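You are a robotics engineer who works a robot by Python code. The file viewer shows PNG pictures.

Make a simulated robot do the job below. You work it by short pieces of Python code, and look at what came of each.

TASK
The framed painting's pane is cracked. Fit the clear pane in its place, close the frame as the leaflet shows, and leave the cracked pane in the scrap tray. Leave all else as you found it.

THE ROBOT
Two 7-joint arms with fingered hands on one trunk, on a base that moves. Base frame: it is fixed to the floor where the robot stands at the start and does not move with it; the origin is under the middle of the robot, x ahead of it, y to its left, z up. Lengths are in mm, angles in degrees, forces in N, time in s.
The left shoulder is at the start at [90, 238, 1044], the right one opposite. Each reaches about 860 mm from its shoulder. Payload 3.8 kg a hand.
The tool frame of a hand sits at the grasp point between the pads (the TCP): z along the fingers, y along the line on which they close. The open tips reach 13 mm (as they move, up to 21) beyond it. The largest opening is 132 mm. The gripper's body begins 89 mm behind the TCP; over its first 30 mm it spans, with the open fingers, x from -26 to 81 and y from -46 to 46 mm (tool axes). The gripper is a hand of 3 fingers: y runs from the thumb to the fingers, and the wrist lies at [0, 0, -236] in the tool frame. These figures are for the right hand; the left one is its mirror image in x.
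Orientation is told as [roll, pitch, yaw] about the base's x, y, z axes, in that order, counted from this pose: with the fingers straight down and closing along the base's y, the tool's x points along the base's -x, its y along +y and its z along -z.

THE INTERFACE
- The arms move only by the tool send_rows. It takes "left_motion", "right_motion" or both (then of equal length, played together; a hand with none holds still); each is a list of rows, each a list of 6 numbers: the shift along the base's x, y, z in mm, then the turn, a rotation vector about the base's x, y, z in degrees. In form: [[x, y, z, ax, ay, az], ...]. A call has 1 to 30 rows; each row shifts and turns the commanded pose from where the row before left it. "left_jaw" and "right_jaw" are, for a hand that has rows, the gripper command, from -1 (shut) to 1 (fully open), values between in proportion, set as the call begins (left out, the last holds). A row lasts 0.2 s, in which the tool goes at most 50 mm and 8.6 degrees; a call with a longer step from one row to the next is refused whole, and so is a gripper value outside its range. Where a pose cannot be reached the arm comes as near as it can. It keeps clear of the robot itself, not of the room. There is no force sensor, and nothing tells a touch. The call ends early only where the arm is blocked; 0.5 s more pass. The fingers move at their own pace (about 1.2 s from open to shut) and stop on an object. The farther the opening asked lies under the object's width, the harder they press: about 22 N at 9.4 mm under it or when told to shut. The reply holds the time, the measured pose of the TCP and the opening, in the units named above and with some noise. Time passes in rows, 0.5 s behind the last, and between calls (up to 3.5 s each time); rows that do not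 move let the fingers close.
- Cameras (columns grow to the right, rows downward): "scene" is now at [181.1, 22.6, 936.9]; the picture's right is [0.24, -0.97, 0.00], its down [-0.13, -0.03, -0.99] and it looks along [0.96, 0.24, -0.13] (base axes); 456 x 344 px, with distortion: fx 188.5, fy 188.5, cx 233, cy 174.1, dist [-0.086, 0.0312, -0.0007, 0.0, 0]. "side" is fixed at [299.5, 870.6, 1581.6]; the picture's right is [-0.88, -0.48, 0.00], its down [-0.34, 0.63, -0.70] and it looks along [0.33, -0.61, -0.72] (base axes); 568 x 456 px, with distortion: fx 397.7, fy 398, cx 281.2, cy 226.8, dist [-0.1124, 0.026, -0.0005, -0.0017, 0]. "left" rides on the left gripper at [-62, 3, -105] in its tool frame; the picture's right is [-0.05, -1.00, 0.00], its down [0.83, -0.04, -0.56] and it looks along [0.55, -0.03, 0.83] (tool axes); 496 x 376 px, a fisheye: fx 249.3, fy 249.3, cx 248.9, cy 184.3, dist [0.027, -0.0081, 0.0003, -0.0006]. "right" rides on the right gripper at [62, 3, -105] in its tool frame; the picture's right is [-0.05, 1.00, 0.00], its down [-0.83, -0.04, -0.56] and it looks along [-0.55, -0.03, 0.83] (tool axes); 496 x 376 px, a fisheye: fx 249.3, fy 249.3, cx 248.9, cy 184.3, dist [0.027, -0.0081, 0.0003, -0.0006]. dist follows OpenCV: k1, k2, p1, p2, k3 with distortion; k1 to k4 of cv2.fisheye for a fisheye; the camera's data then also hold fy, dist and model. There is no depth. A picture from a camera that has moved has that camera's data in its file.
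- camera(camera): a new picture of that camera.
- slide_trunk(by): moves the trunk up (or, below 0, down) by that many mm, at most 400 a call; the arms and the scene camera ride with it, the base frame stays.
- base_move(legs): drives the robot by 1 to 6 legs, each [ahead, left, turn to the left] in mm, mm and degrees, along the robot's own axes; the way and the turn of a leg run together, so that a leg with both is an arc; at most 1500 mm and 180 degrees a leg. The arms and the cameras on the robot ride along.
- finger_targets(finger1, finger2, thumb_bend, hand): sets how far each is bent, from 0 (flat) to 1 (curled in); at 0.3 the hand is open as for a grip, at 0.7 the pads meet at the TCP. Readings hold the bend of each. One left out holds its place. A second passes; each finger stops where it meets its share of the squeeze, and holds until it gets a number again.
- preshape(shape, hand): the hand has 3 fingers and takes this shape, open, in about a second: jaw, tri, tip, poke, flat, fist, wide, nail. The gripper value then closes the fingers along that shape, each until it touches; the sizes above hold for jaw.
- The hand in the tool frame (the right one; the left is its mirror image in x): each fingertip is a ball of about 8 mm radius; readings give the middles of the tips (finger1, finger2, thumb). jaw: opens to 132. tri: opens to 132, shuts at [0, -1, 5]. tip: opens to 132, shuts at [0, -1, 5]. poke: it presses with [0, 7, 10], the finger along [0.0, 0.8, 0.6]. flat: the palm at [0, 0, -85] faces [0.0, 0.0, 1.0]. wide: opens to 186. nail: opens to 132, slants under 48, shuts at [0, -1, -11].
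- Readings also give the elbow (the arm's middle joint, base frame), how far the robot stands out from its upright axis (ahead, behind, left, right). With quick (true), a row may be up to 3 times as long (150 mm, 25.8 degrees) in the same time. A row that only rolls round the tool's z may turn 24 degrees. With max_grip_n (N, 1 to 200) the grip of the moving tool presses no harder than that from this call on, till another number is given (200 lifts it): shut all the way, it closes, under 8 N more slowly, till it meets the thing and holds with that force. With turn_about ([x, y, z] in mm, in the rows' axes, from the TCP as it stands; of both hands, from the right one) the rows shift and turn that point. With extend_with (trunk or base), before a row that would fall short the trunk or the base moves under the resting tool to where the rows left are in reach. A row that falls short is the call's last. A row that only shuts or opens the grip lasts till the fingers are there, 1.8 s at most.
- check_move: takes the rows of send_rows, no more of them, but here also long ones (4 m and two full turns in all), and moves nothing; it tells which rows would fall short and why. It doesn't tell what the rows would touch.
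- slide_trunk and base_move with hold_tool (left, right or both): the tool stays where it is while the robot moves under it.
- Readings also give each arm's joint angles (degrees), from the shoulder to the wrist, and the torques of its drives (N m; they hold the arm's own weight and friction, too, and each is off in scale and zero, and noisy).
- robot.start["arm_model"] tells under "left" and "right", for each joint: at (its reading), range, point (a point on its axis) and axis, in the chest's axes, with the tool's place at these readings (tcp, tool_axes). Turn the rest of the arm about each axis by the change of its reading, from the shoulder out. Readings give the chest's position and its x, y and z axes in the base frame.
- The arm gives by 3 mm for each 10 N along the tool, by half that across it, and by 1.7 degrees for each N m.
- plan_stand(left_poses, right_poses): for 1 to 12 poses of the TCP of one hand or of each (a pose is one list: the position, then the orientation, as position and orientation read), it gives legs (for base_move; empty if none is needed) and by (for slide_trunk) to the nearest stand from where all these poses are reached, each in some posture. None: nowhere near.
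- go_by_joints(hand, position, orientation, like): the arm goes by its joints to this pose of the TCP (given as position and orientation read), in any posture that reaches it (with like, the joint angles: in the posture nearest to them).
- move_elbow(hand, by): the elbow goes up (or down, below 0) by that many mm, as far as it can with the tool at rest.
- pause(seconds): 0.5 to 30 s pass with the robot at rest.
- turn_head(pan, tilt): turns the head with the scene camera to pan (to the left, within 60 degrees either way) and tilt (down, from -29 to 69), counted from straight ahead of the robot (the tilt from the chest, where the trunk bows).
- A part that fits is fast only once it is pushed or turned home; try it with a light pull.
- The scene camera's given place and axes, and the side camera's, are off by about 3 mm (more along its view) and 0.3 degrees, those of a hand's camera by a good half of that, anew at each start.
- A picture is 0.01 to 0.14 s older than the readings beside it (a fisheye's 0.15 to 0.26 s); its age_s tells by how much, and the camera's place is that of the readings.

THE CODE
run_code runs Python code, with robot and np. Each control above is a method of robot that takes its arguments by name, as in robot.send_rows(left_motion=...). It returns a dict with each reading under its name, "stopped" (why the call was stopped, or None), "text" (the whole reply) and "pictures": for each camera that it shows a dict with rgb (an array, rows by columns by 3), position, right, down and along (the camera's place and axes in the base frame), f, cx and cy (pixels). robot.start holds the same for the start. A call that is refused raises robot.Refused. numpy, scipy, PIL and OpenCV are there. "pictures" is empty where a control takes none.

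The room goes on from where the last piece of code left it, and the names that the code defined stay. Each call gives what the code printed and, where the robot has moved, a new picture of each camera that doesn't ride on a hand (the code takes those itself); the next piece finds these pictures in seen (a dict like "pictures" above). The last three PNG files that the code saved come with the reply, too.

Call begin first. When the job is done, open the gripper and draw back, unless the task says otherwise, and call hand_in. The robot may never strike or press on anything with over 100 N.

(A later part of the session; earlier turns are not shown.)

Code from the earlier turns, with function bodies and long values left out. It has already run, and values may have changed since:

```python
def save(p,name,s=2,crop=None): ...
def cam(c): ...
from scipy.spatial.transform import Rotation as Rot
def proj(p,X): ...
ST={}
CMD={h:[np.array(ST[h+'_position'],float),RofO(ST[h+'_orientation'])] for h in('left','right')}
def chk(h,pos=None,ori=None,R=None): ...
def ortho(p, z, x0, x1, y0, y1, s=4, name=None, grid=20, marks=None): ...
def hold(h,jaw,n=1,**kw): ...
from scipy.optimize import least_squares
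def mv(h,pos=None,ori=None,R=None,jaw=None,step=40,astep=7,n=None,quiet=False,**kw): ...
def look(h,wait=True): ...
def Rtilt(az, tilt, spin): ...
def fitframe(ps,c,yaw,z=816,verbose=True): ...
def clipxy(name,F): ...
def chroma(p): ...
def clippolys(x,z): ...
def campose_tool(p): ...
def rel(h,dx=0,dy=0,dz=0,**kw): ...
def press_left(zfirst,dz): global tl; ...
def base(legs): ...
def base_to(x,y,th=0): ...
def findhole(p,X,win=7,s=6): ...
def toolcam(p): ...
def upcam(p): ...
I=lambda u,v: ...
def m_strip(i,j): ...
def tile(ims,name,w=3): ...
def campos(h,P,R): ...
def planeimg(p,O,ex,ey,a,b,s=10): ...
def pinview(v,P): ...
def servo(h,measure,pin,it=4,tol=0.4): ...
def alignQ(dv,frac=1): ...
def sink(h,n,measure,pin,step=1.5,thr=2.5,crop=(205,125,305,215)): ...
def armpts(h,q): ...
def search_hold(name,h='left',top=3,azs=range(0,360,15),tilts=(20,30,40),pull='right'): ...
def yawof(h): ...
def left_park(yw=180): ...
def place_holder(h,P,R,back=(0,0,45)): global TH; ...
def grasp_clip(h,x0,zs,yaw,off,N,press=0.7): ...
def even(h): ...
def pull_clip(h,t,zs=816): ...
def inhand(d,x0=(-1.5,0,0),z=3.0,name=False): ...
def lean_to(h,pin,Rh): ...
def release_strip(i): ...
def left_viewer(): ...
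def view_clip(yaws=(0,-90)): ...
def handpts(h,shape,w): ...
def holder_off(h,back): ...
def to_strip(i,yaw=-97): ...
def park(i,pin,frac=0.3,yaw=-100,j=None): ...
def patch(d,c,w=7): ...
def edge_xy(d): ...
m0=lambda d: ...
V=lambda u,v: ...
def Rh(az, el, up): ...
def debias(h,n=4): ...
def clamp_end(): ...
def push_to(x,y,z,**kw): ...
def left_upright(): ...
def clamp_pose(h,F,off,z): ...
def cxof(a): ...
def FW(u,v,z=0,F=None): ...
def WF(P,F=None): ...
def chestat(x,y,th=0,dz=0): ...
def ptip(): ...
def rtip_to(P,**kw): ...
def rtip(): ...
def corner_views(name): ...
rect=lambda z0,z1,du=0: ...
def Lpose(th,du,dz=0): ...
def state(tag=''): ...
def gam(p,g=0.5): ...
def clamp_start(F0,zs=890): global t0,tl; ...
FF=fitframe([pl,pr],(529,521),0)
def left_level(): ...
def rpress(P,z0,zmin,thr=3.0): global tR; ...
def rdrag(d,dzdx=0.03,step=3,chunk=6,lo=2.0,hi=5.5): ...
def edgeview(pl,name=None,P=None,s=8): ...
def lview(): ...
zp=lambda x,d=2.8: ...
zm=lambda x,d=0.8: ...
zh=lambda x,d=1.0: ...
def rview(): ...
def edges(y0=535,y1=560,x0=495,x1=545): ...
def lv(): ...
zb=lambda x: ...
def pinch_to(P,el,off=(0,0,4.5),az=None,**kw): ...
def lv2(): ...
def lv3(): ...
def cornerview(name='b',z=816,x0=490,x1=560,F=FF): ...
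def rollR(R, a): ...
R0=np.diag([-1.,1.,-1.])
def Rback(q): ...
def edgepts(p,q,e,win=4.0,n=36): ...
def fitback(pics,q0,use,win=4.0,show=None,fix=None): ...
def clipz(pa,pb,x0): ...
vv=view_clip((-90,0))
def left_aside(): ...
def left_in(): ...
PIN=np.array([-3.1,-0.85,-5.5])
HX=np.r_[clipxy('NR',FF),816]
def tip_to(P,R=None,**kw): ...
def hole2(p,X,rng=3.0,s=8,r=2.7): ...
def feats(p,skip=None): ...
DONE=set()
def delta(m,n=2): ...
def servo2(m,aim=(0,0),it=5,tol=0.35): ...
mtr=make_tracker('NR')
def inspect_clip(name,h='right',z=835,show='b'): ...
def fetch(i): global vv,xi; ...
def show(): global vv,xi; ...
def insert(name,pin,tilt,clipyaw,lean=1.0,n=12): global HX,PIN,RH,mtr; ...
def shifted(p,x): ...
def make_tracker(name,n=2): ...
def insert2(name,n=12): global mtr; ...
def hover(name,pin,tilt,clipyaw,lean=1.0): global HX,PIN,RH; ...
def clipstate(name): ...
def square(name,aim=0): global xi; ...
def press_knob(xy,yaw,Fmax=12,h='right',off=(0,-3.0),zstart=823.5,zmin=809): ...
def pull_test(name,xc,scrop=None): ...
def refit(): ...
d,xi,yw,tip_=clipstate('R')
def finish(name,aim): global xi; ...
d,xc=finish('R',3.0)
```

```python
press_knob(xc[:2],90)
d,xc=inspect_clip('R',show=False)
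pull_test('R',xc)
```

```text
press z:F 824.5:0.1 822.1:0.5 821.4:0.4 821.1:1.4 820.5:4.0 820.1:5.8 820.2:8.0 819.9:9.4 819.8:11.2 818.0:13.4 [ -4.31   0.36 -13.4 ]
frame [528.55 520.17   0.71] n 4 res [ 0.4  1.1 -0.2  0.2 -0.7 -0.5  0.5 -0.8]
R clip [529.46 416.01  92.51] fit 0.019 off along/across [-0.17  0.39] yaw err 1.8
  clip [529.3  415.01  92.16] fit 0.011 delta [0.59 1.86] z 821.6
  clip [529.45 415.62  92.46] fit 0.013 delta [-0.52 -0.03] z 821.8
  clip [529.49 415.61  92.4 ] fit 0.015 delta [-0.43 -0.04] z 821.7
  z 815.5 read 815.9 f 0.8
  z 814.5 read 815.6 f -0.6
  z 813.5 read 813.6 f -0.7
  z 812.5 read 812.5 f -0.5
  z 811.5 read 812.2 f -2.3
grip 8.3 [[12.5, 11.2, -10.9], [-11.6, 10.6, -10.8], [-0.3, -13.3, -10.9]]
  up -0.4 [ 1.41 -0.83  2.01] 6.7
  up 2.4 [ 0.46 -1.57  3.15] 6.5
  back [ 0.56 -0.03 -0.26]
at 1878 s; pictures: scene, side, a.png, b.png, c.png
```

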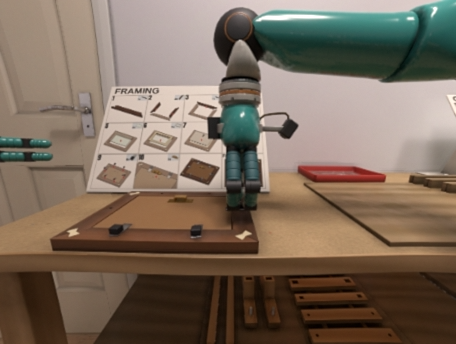

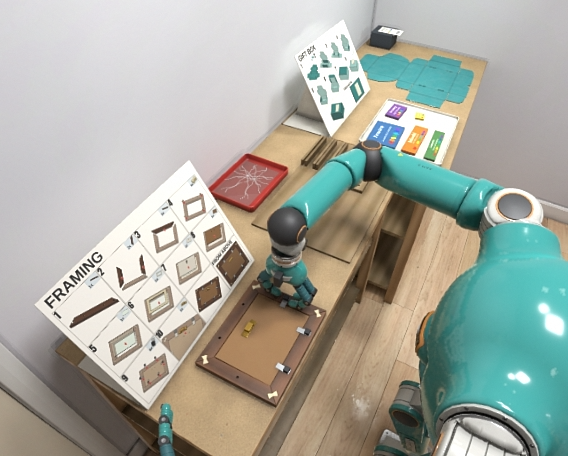

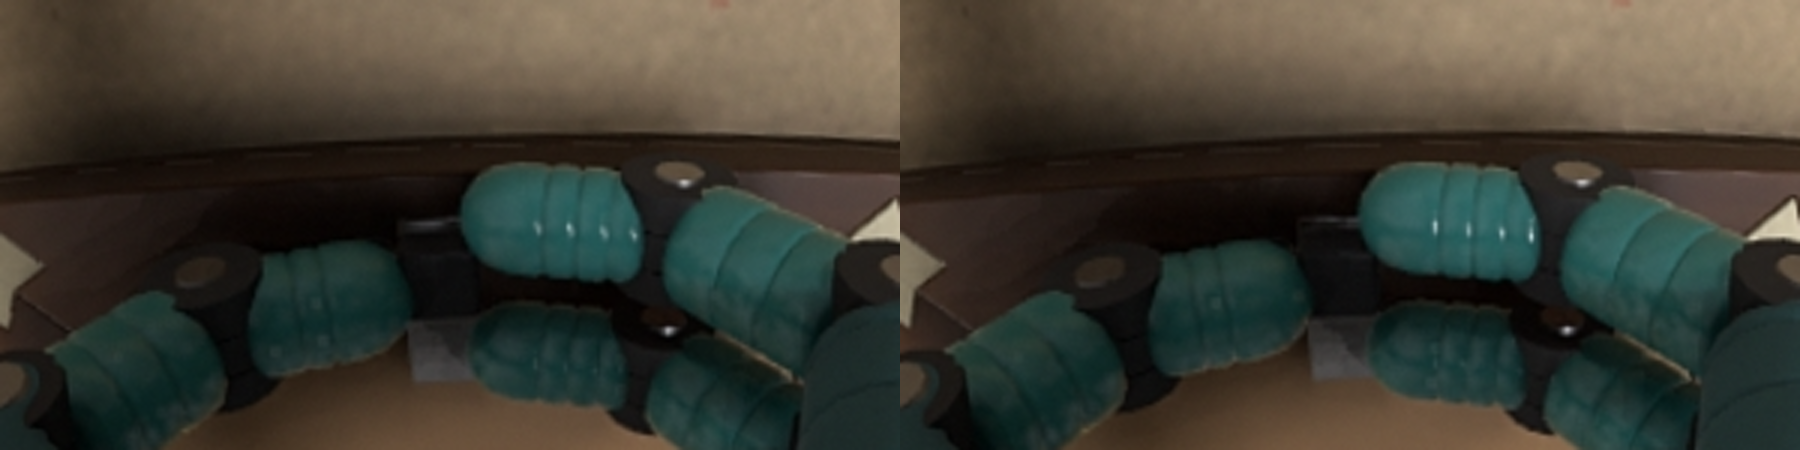

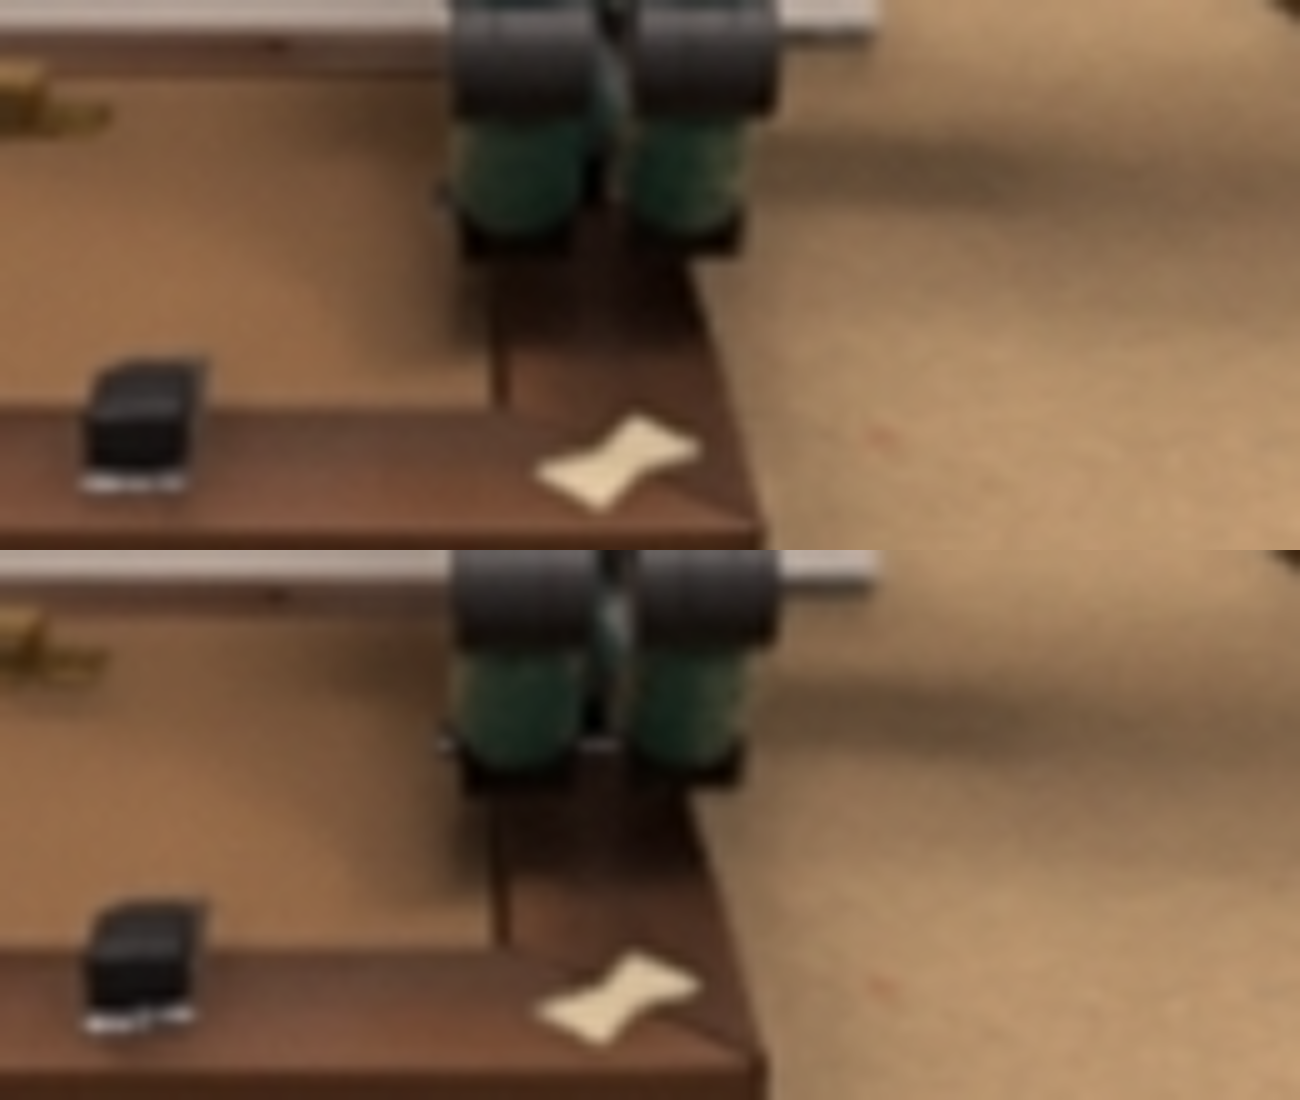

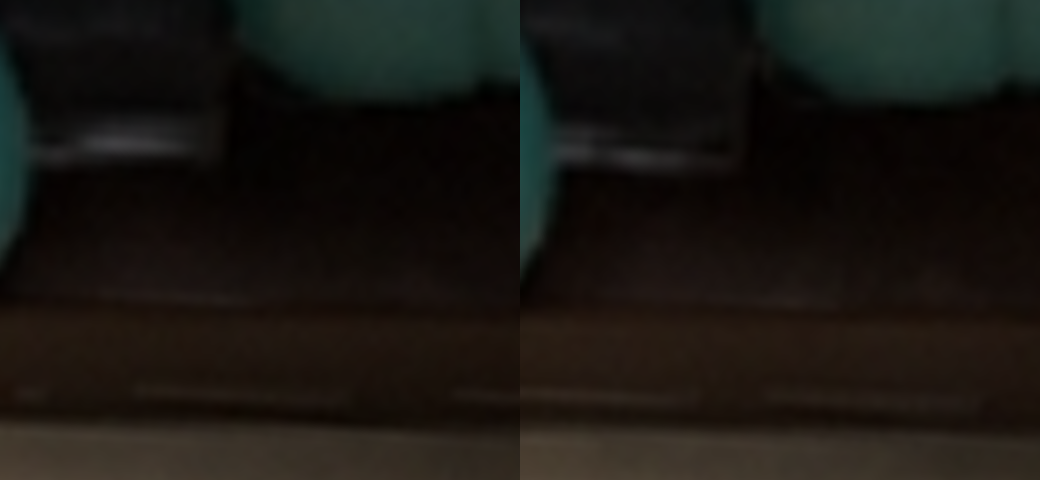

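```python
DONE.add('R')
fetch(3); show()
print(fitframe([vv[1][0],vv[0][0]],FF[:2],FF[2]))
chk('left',[450,830,915],R=Rtilt(90,85,270));
```

```text
yaw 92.50861715931464 [114.9, 43.1, -65.4, 101.9, 93.8, -98.6, -97.8]
  clip [ 526.83 -158.52  -92.69] fit 0.038 delta [0.11 1.14] z 823.7
  clip [ 526.75 -158.65  -92.77] fit 0.039 delta [0.18 0.05] z 824.0
  z 817.7 read 818.6 f -0.5
  z 816.7 read 817.7 f -0.0
  z 815.7 read 817.5 f -2.1
grip 14.1 [[12.9, 13.2, -10.6], [-11.4, 12.3, -11.2], [-0.9, -21.1, -12.0]]
7.4 [[11.7, 9.7, -11.3], [-12.1, 8.7, -10.1], [-0.1, -16.4, -11.9]]
  in hand [-3.27 -2.31 -1.2 ] fit 0.162
yaw -90 right of picture in tool-up [-0. -1.  0.]
yaw 0 right of picture in tool-up [-1.    0.02 -0.01]
  in hand [-3.17 -2.35 -1.23] fit 0.022
  in hand [-2.81 -1.89 -2.  ] fit 0.050
frame [527.94 519.78   1.06] n 4 res [ 0.1 -0.   0.  -0.1 -0.   0.1 -0.1  0. ]
[527.94 519.78   1.06]
every row is in reach
left fingertips at the last pose, as now bent (base frame): [[552.0, 842.0, 927.0], [551.0, 844.0, 903.0], [348.0, 846.0, 915.0]]
at 1912 s; pictures: scene, side, a.png, b.png
```

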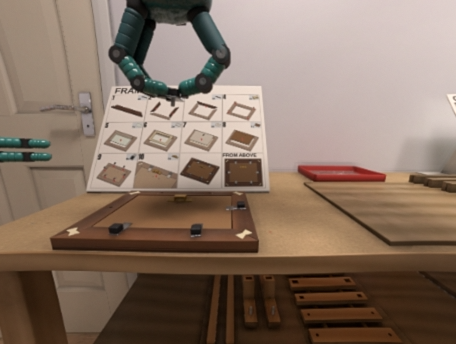

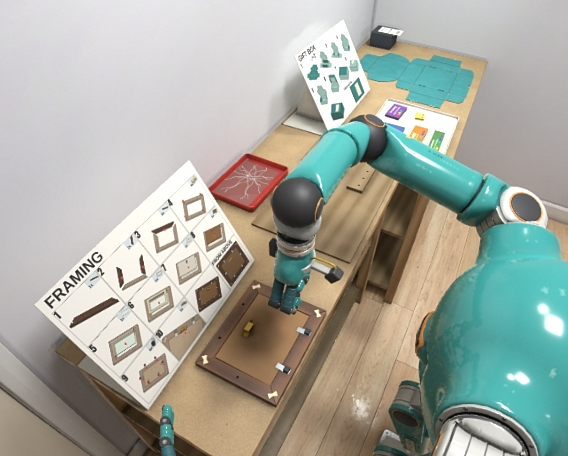

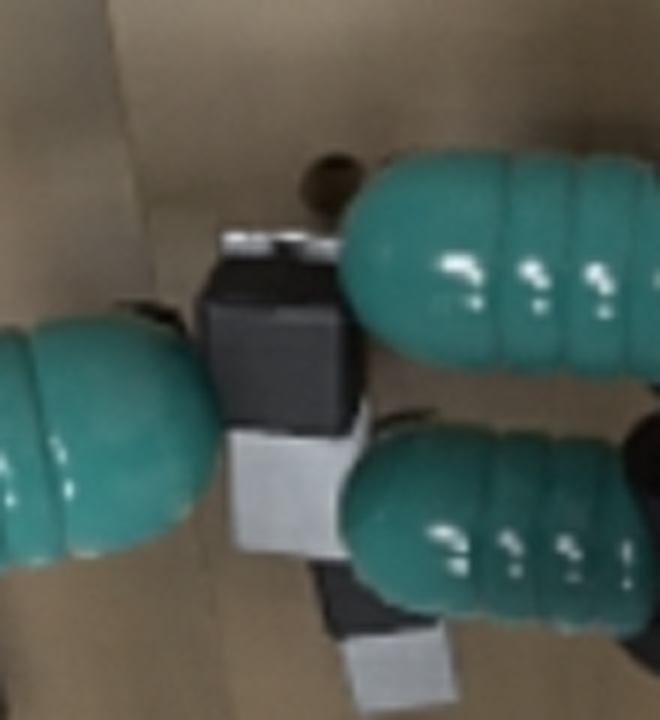

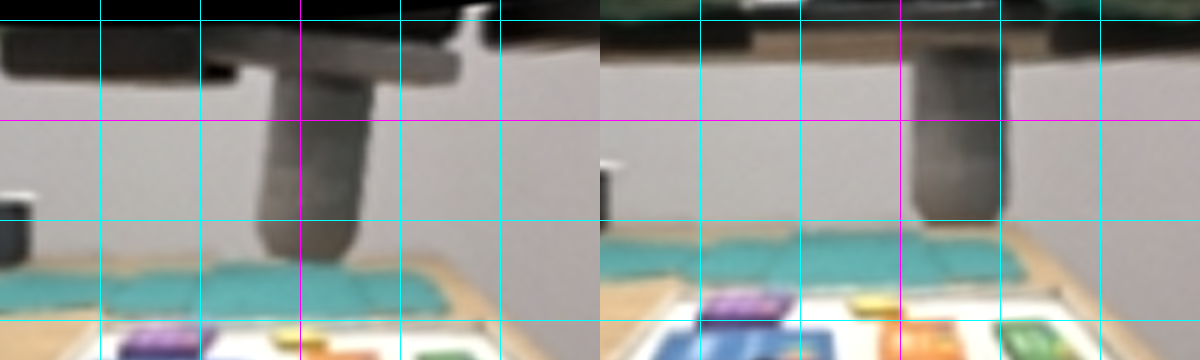

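```python
FF[:]=[528.1,519.7,1.0]
mv('left',[450,830,915],R=Rtilt(90,85,270),step=30); print(ST['left_elbow'])
mv('right',[500,560,950],[0,0,-88],quiet=True,astep=8)
hover('L',[-3.2,-0.7,-6.0],(0,.097),-1.5,lean=0.6)
d=look('right'); save(d,'b',2); print(fitframe([d],FF[:2],FF[2]),ST['right_joint angles'])
tip_=insert2('L',n=9)
d,xi,yw,tip_=clipstate('L')
```

```text
left pos [448.4, 832.1, 915.1] ori [1.1, -85.1, -90.9] w 184.9 err [-1.6  2.1  0.1] stop None
[167.4, 969.0, 907.8]
frame [529.05 519.38   0.74] n 4 res [ 0.9  0.9 -0.1  0.2 -0.7 -1.3 -0.1  0.3]
[529.05 519.38   0.74] [127.9, 7.8, -81.1, 58.1, 101.9, -87.3, 74.9]
  hole [526.72 625.37 816.  ] cc 0.42 ['FR', 0, 1, 2, 3]
Traceback (most recent call last):
  File "code254", line 6, in <module>
    tip_=insert2('L',n=9)
  File "code244", line 23, in insert2
    mtr=make_tracker(name)
  File "code244", line 10, in make_tracker
    print('  hole',Y,'cc %.2f'%c,list(f_)); assert c>0.7
                                                   ^^^^^
AssertionError
at 1919 s; pictures: scene, side, b.png
```

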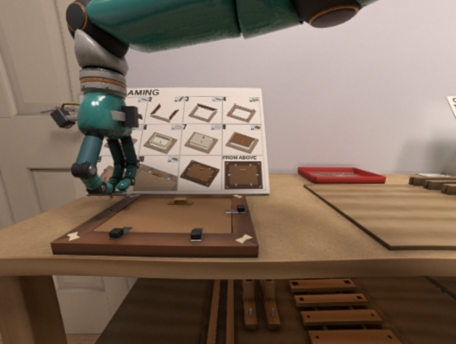

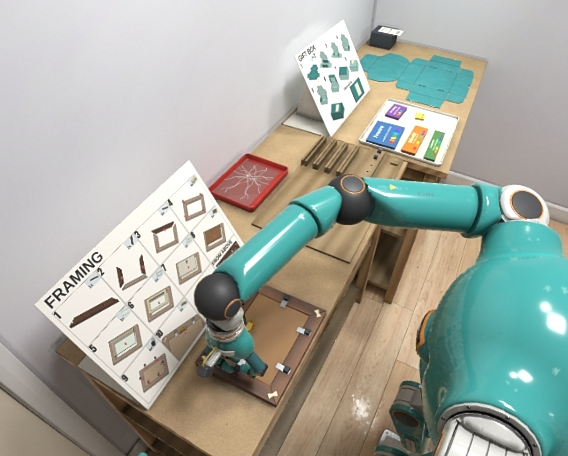

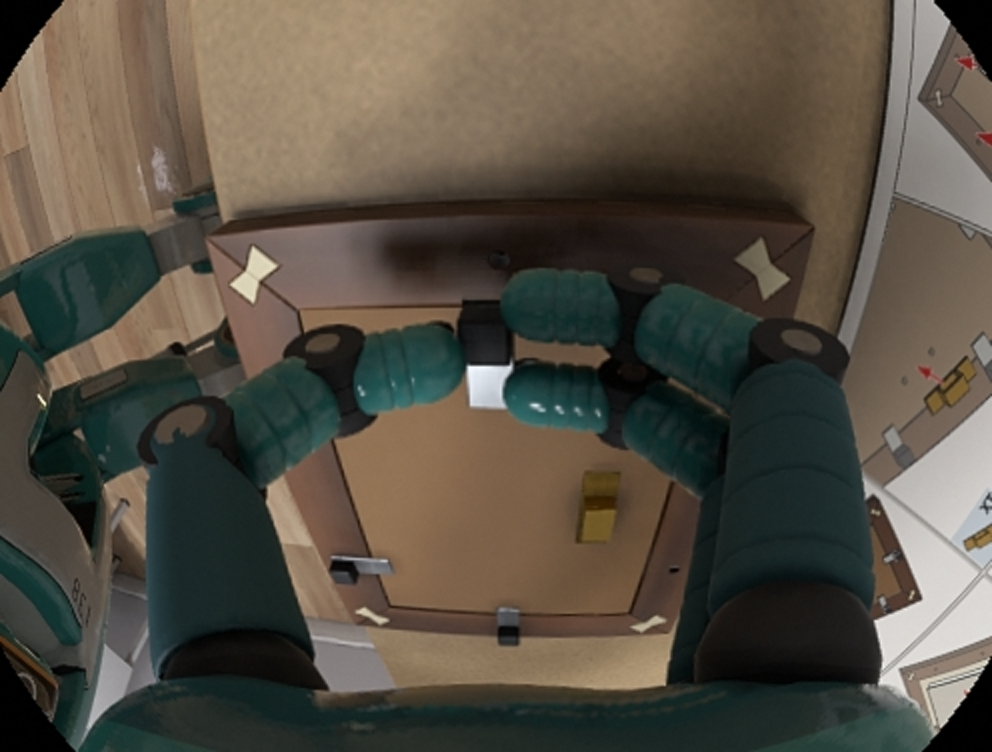

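```python
d=look('right'); f_=feats(d,'L'); print(f_, (f_[1]+f_[2])/2); print(hole2(d,HX)); P,R=campose_tool(d); print(P+R@R0@PIN)
ortho(gam(d,.5),816,512,542,610,640,25,'a',5)
rel('right',dz=25,step=10); d=look('right'); f_=feats(d,'L'); print(f_, (f_[1]+f_[2])/2); print(hole2(d,HX))
ortho(gam(d,.5),816,512,542,610,640,25,'b',5);
```

```text
{'FR': array([609.86, 472.9 , 816.  ]), 0: array([450.8, 414.4, 816. ]), 1: array([449.2, 621.8, 816. ]), 2: array([607. , 625.3, 816. ]), 3: array([609.1, 417. , 816. ])} [528.1  623.55 816.  ]
(array([526.85, 625.25, 816.  ]), 0.4308788478374481)
[527.7  620.88 837.89]
{'FR': array([609.49, 472.52, 816.  ]), 0: array([450.6, 413.9, 816. ]), 1: array([448.9, 621.3, 816. ]), 2: array([606.6, 624.8, 816. ]), 3: array([608.9, 416.5, 816. ])} [527.75 623.05 816.  ]
(array([527.47, 624.5 , 816.  ]), 0.8774806261062622)
at 1921 s; pictures: scene, side, a.png, b.png
```

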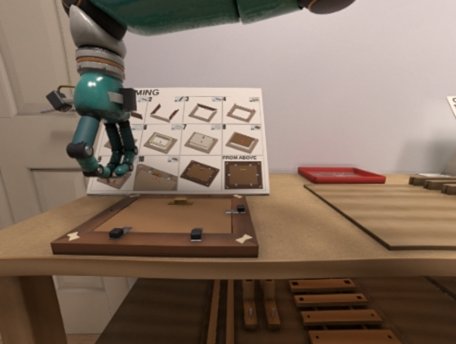

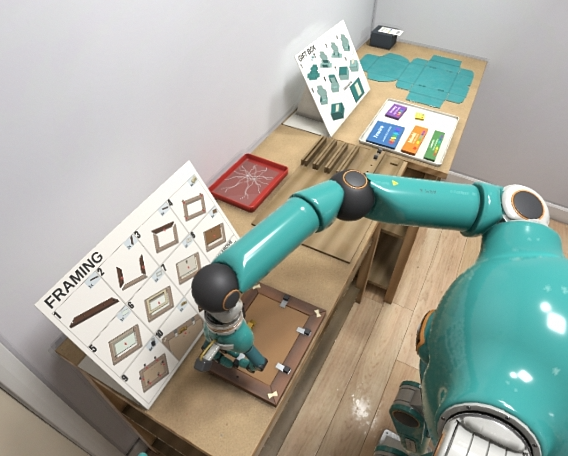

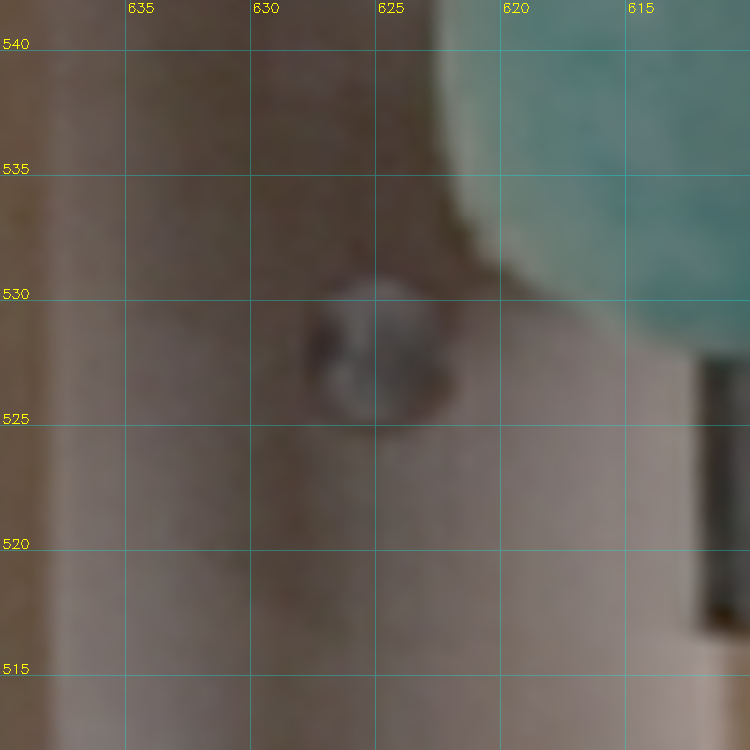

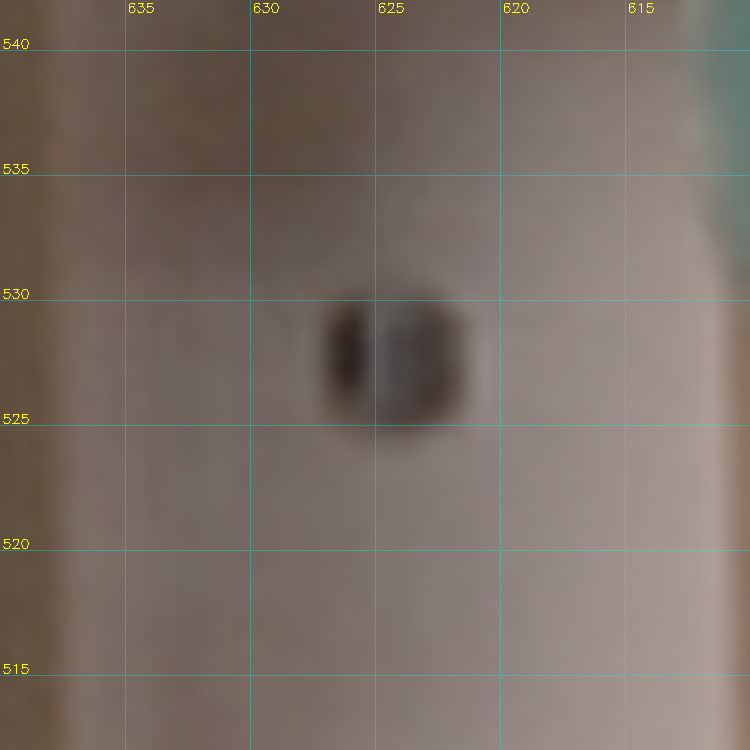

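```python
_hole2=hole2
def make_tracker(name,n=2,holefn=None):
    X=np.r_[clipxy(name,FF),816];ref={};hs=[]
    for i in range(n):
        d=look('right');f_=feats(d,name)
        Y,c=hole2(d,X) if holefn is None else (holefn(f_),1)
        hs.append(Y)
        for k,v in f_.items(): ref.setdefault(k,[]).append(v-Y)
        print('  hole',Y,'cc %.2f'%c,list(f_)); assert c>0.7
    H=np.mean(hs,0);ref={k:H+np.mean(v,0) for k,v in ref.items()}
    def m(d):
        f_=feats(d,name);ks=[k for k in ref if k in f_]
        uv=proj(d,np.array([f_[k] for k in ks]));W=np.array([ref[k] for k in ks])
        s=least_squares(lambda x:np.r_[((proj(shifted(d,x),W)-uv)/0.25).ravel(),x[:2]/3,x[2]/0.7,x[3:]/0.12],np.zeros(6),loss='soft_l1')
        P,R=campose_tool(d);tip=P+R@R0@PIN
        tipc=d['position']+s.x[:3]+Rot.from_rotvec(s.x[3:],degrees=True).apply(tip-d['position'])
        m.n=len(ks)
        return H-(tipc-tip)
    return m
def insert2(name,n=12,holefn=None,zh=20):
    global mtr
    mtr=make_tracker(name,holefn=holefn)
    dl,z=servo2(mtr,it=1,tol=.8)
    rel('right',dz=816+6-z,step=4); dl,z=servo2(mtr,it=1,tol=.6)
    rel('right',dz=816+2-z,step=2); dl,z=servo2(mtr); print('landmarks',mtr.n)
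    tip_,f_=sink('right',n,mtr,PIN,step=1.0,thr=2.6)
    d=look('right'); inhand(d,x0=xi)
    return tip_
rel('right',dz=-27,dy=3.5,step=10)
tip_=insert2('L',n=9,holefn=lambda f:(f[1]+f[2])/2+[-0.35,1.2,0])
d,xi,yw,tip_=clipstate('L')
```

```text
hole [527.95 625.55 816.  ] cc 1.00 ['FR', 0, 1, 2, 3]
  hole [527.8  624.85 816.  ] cc 1.00 ['FR', 0, 1, 2, 3]
  delta [ 0.76 -0.46] tip z 836.4
  delta [ 0.73 -0.28] tip z 820.9
  delta [-0.39 -0.26] tip z 820.9
  delta [-0.13 -0.51] tip z 818.9
  delta [-0.17 -0.53] tip z 818.9
  delta [-0.42  0.78] tip z 818.5
  delta [-0.4   0.76] tip z 818.5
  delta [ 1.09 -0.44] tip z 818.4
  delta [ 0.1  -0.41] tip z 818.6
landmarks 3
  cmd 821.6 tipz 817.8 f [-0.11  0.48 -0.87] w 7.3 dl [ 0.1  -0.36 -2.85]
  cmd 820.6 tipz 816.5 f [ 0.21  0.63 -0.84] w 7.3 dl [ 0.12 -0.36 -1.77]
  cmd 819.6 tipz 814.6 f [-0.69  0.44 -0.87] w 7.3 dl [ 0.28 -0.45  0.48]
  cmd 818.6 tipz 813.8 f [-0.29  0.77 -1.18] w 7.3 dl [ 0.35 -0.31  0.83]
  cmd 817.6 tipz 812.7 f [-0.17  0.67 -1.19] w 7.3 dl [ 0.2  -0.5   1.66]
  cmd 816.6 tipz 811.9 f [-0.25  0.74 -1.11] w 7.3 dl [ 0.17 -0.51  2.84]
  cmd 815.6 tipz 811.3 f [-0.22  0.79 -1.  ] w 7.3 dl [ 0.06 -0.47  3.79]
  cmd 814.6 tipz 810.3 f [-0.22  0.63 -1.  ] w 7.3 dl [-0.18 -0.63  4.68]
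  cmd 813.6 tipz 808.4 f [-0.2   0.89 -1.04] w 7.3 dl [-0.06 -0.51  5.98]
  in hand [-2.67 -1.21 -2.96] fit 0.090
  depth 7.0 dl [-0.17 -0.61] inhand [-2.67 -1.23 -3.08] 0.093 frame [527.89 519.27   0.68] yaw err -1.6 w 7.3
at 1942 s; pictures: scene, side, a.png
```

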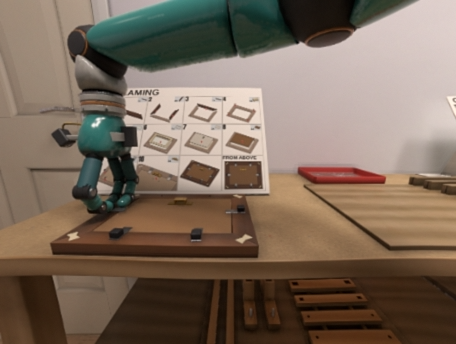

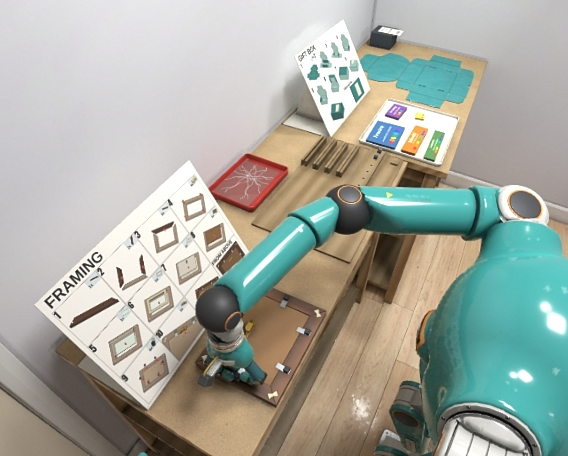

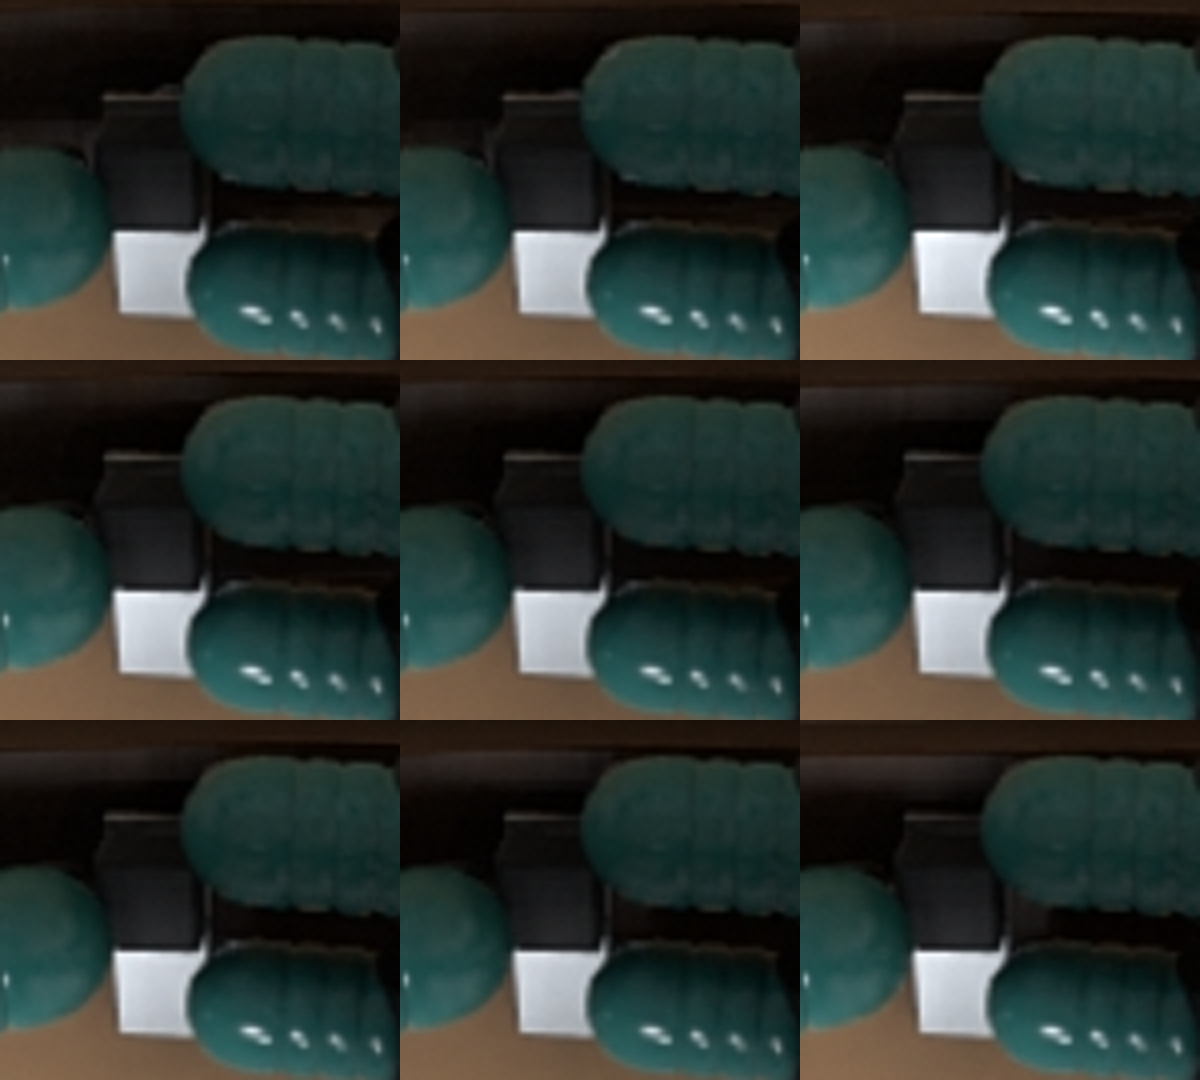

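```python
d,xc=finish('L',-1.2); save(d,'a',2)
```

```text
depth 7.0 dl [-0.18 -0.61] inhand [-2.67 -1.22 -3.07] 0.095 frame [527.89 519.27   0.68] yaw err -1.6 w 7.3
  cmd 812.6 tipz 808.0 f [-0.62 -1.29 -0.71] w 7.3 dl [-0.05 -0.54  7.13]
  cmd 811.6 tipz 807.5 f [ 0.28  1.11 -3.16] w 7.3 dl [-0.18  0.03  7.9 ]
  depth 8.1 dl [-0.38 -0.07] inhand [-2.66 -1.22 -3.08] 0.091 frame [529.03 518.97   0.66] yaw err -1.6 w 7.3
frame [533.64 520.98  -1.24] n 2 res [ 0.1 -0.  -0.1  0. ]
L clip [518.83 610.79 -57.84] fit 1.483 off along/across [ 14.52 -16.74] yaw err 33.4
at 1950 s; pictures: scene, side, b.png, a.png
```

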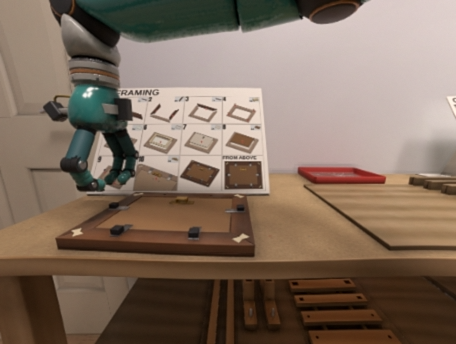

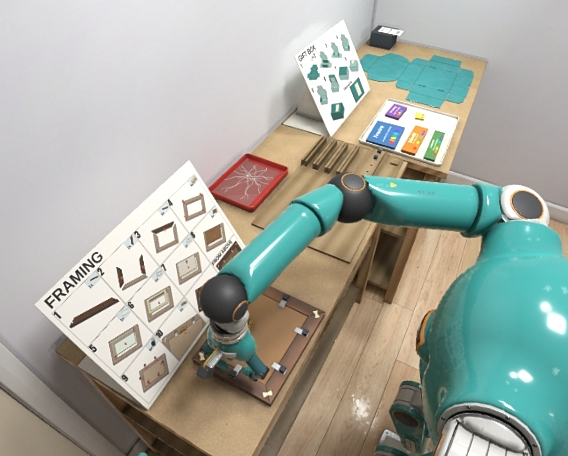

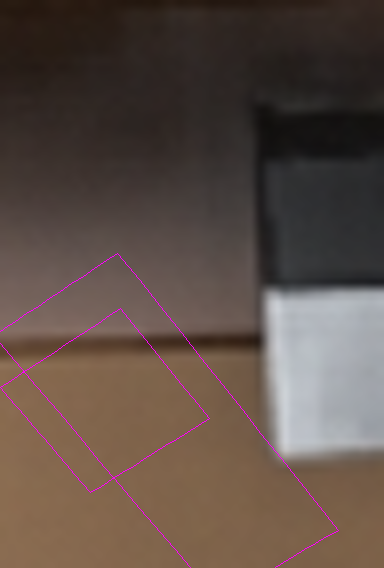

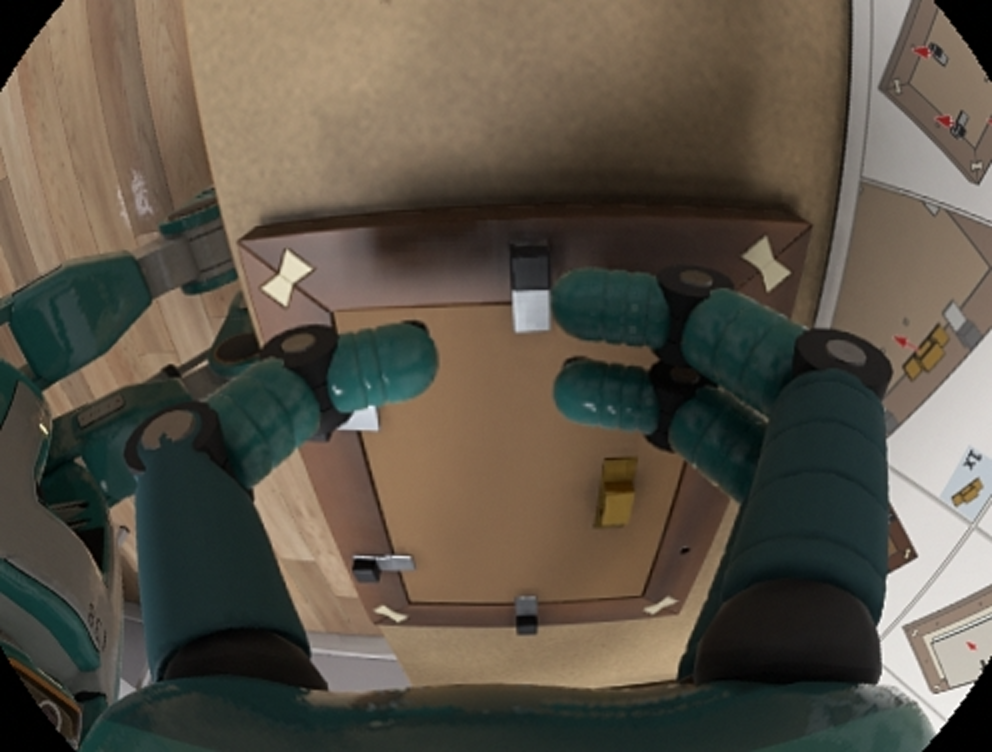

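```python
FF[:]=[533.6,521.0,-1.24]
print(fitframe([look('right')],FF[:2],FF[2]))
d,xc=inspect_clip('L',z=845); save(d,'a',2); save(cam('scene'),'c',6,(30,170,280,270))
```

```text
frame [534.73 520.4   -1.41] n 4 res [ 0.8  0.3 -0.2  0.7 -0.5 -0.8 -0.  -0.2]
[534.73 520.4   -1.41]
frame [534.83 520.2   -1.39] n 4 res [ 0.7  0.2 -0.   0.7 -0.7 -0.6 -0.  -0.3]
L clip [536.76 624.21 -87.94] fit 0.086 off along/across [-0.03 -0.6 ] yaw err 3.5
at 1951 s; pictures: scene, side, b.png, a.png, c.png
```

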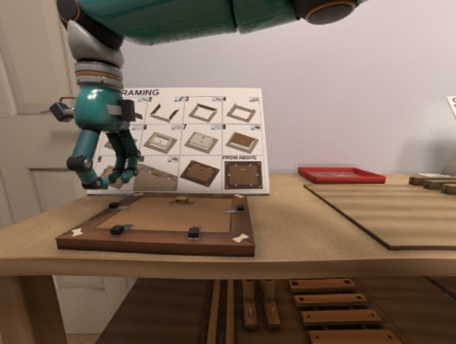

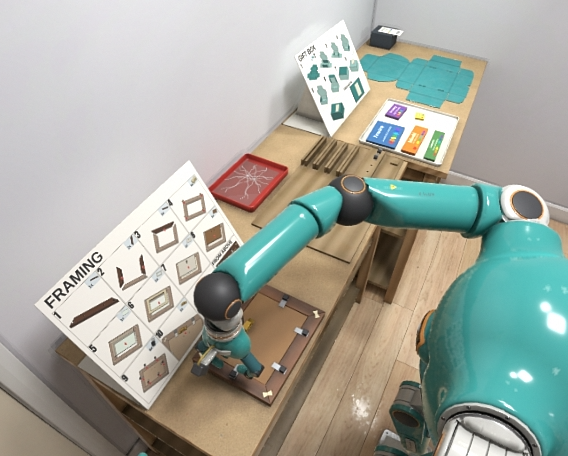

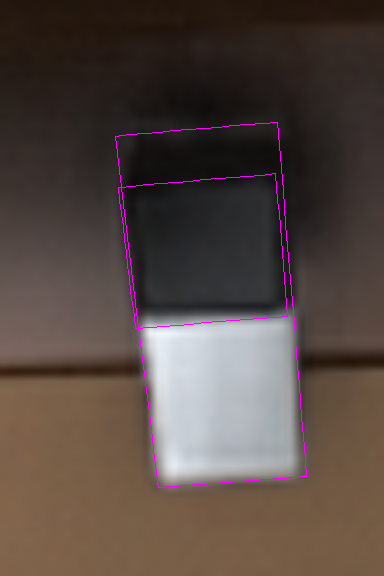

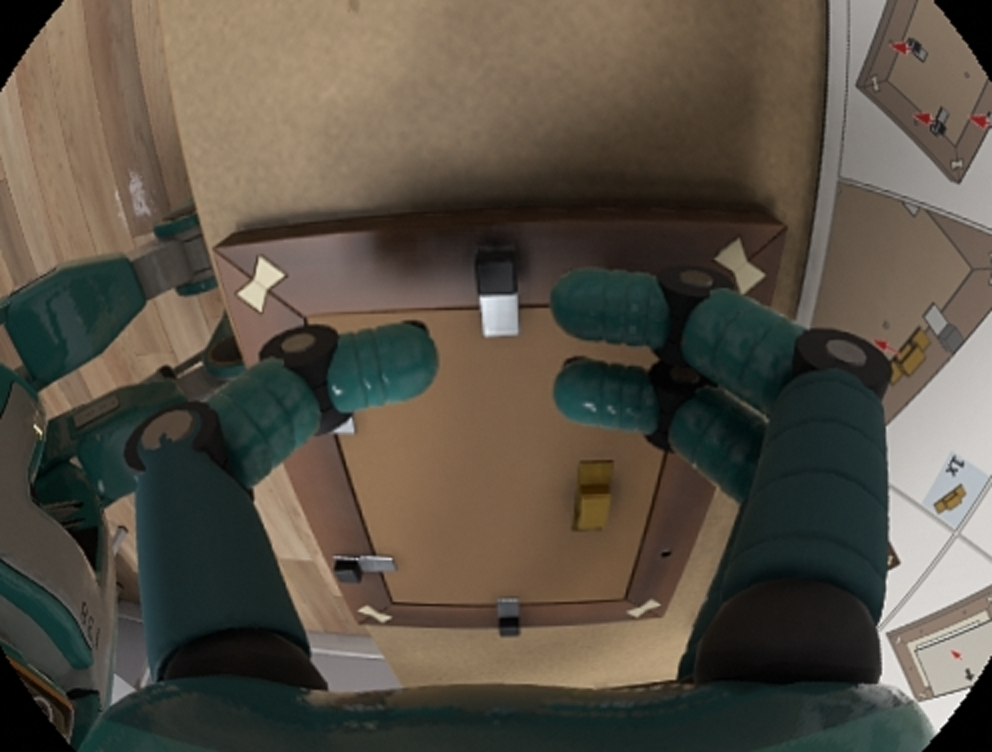

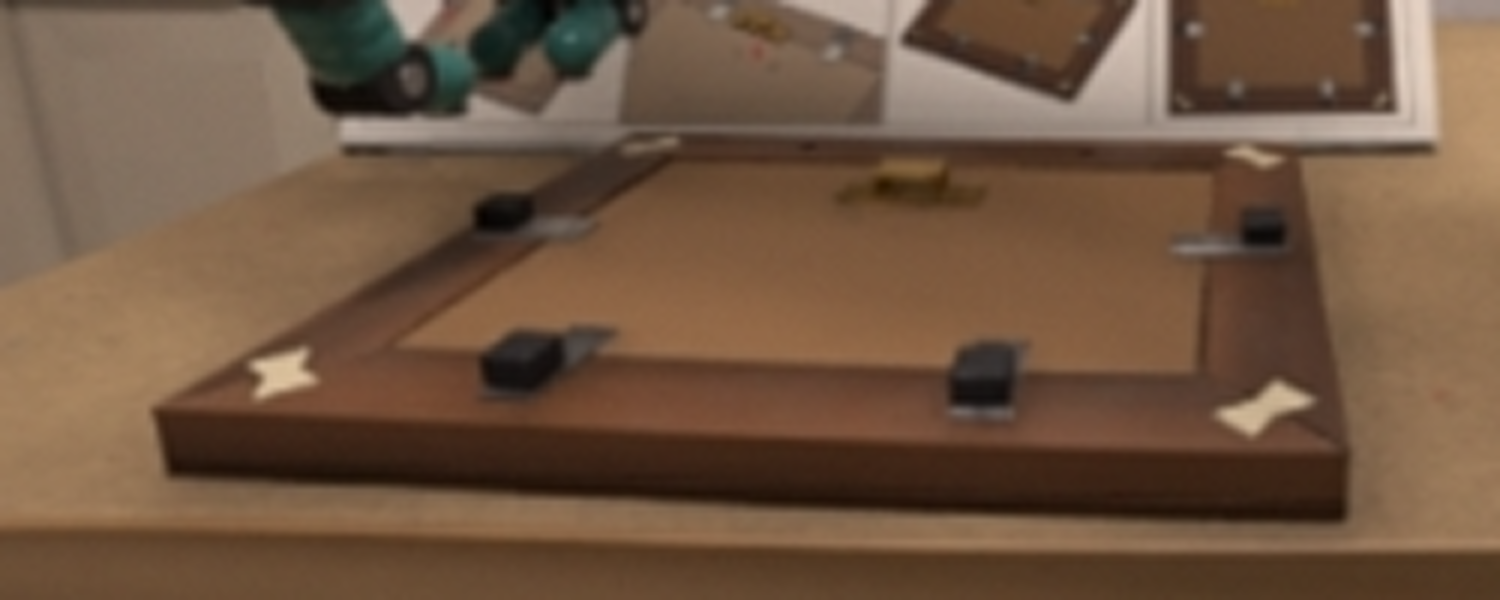

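```python
FF[:]=[534.5,520.4,-1.35]
press_knob(xc[:2],-90)
d,xc=inspect_clip('L',show=False)
pull_test('L',xc)
```

```text
press z:F 824.8:-0.2 822.4:-0.2 822.7:-1.0 820.9:0.1 820.6:2.7 820.4:4.8 821.1:8.2 820.7:9.5 819.3:11.8 819.0:12.6 [  0.11   0.61 -12.58]
frame [534.5  519.9   -1.48] n 4 res [ 1.   0.9  0.3  0.1 -1.1 -1.2 -0.2  0.2]
L clip [536.87 624.27 -88.23] fit 0.101 off along/across [-0.39 -0.32] yaw err 3.2
  clip [536.3  623.8  -87.29] fit 0.109 delta [-0.94  1.19] z 822.5
  clip [536.48 624.01 -87.7 ] fit 0.115 delta [0.06 0.42] z 822.2
  z 815.5 read 816.7 f 1.4
  z 814.5 read 816.0 f -0.8
  z 813.5 read 813.8 f 0.6
  z 812.5 read 813.0 f -0.2
  z 811.5 read 813.4 f -0.8
  z 810.5 read 813.3 f -2.6
grip 8.8 [[11.8, 12.0, -10.4], [-12.5, 11.0, -11.4], [-0.3, -12.5, -13.1]]
  up 0.8 [-0.36 -0.83  1.77] 7.3
  up 1.9 [-0.08  0.21  2.51] 7.2
  up 2.7 [-0.1   0.04  3.68] 7.2
  back [-1.15 -1.21  1.22]
at 1982 s; pictures: scene, side, a.png, b.png, c.png
```

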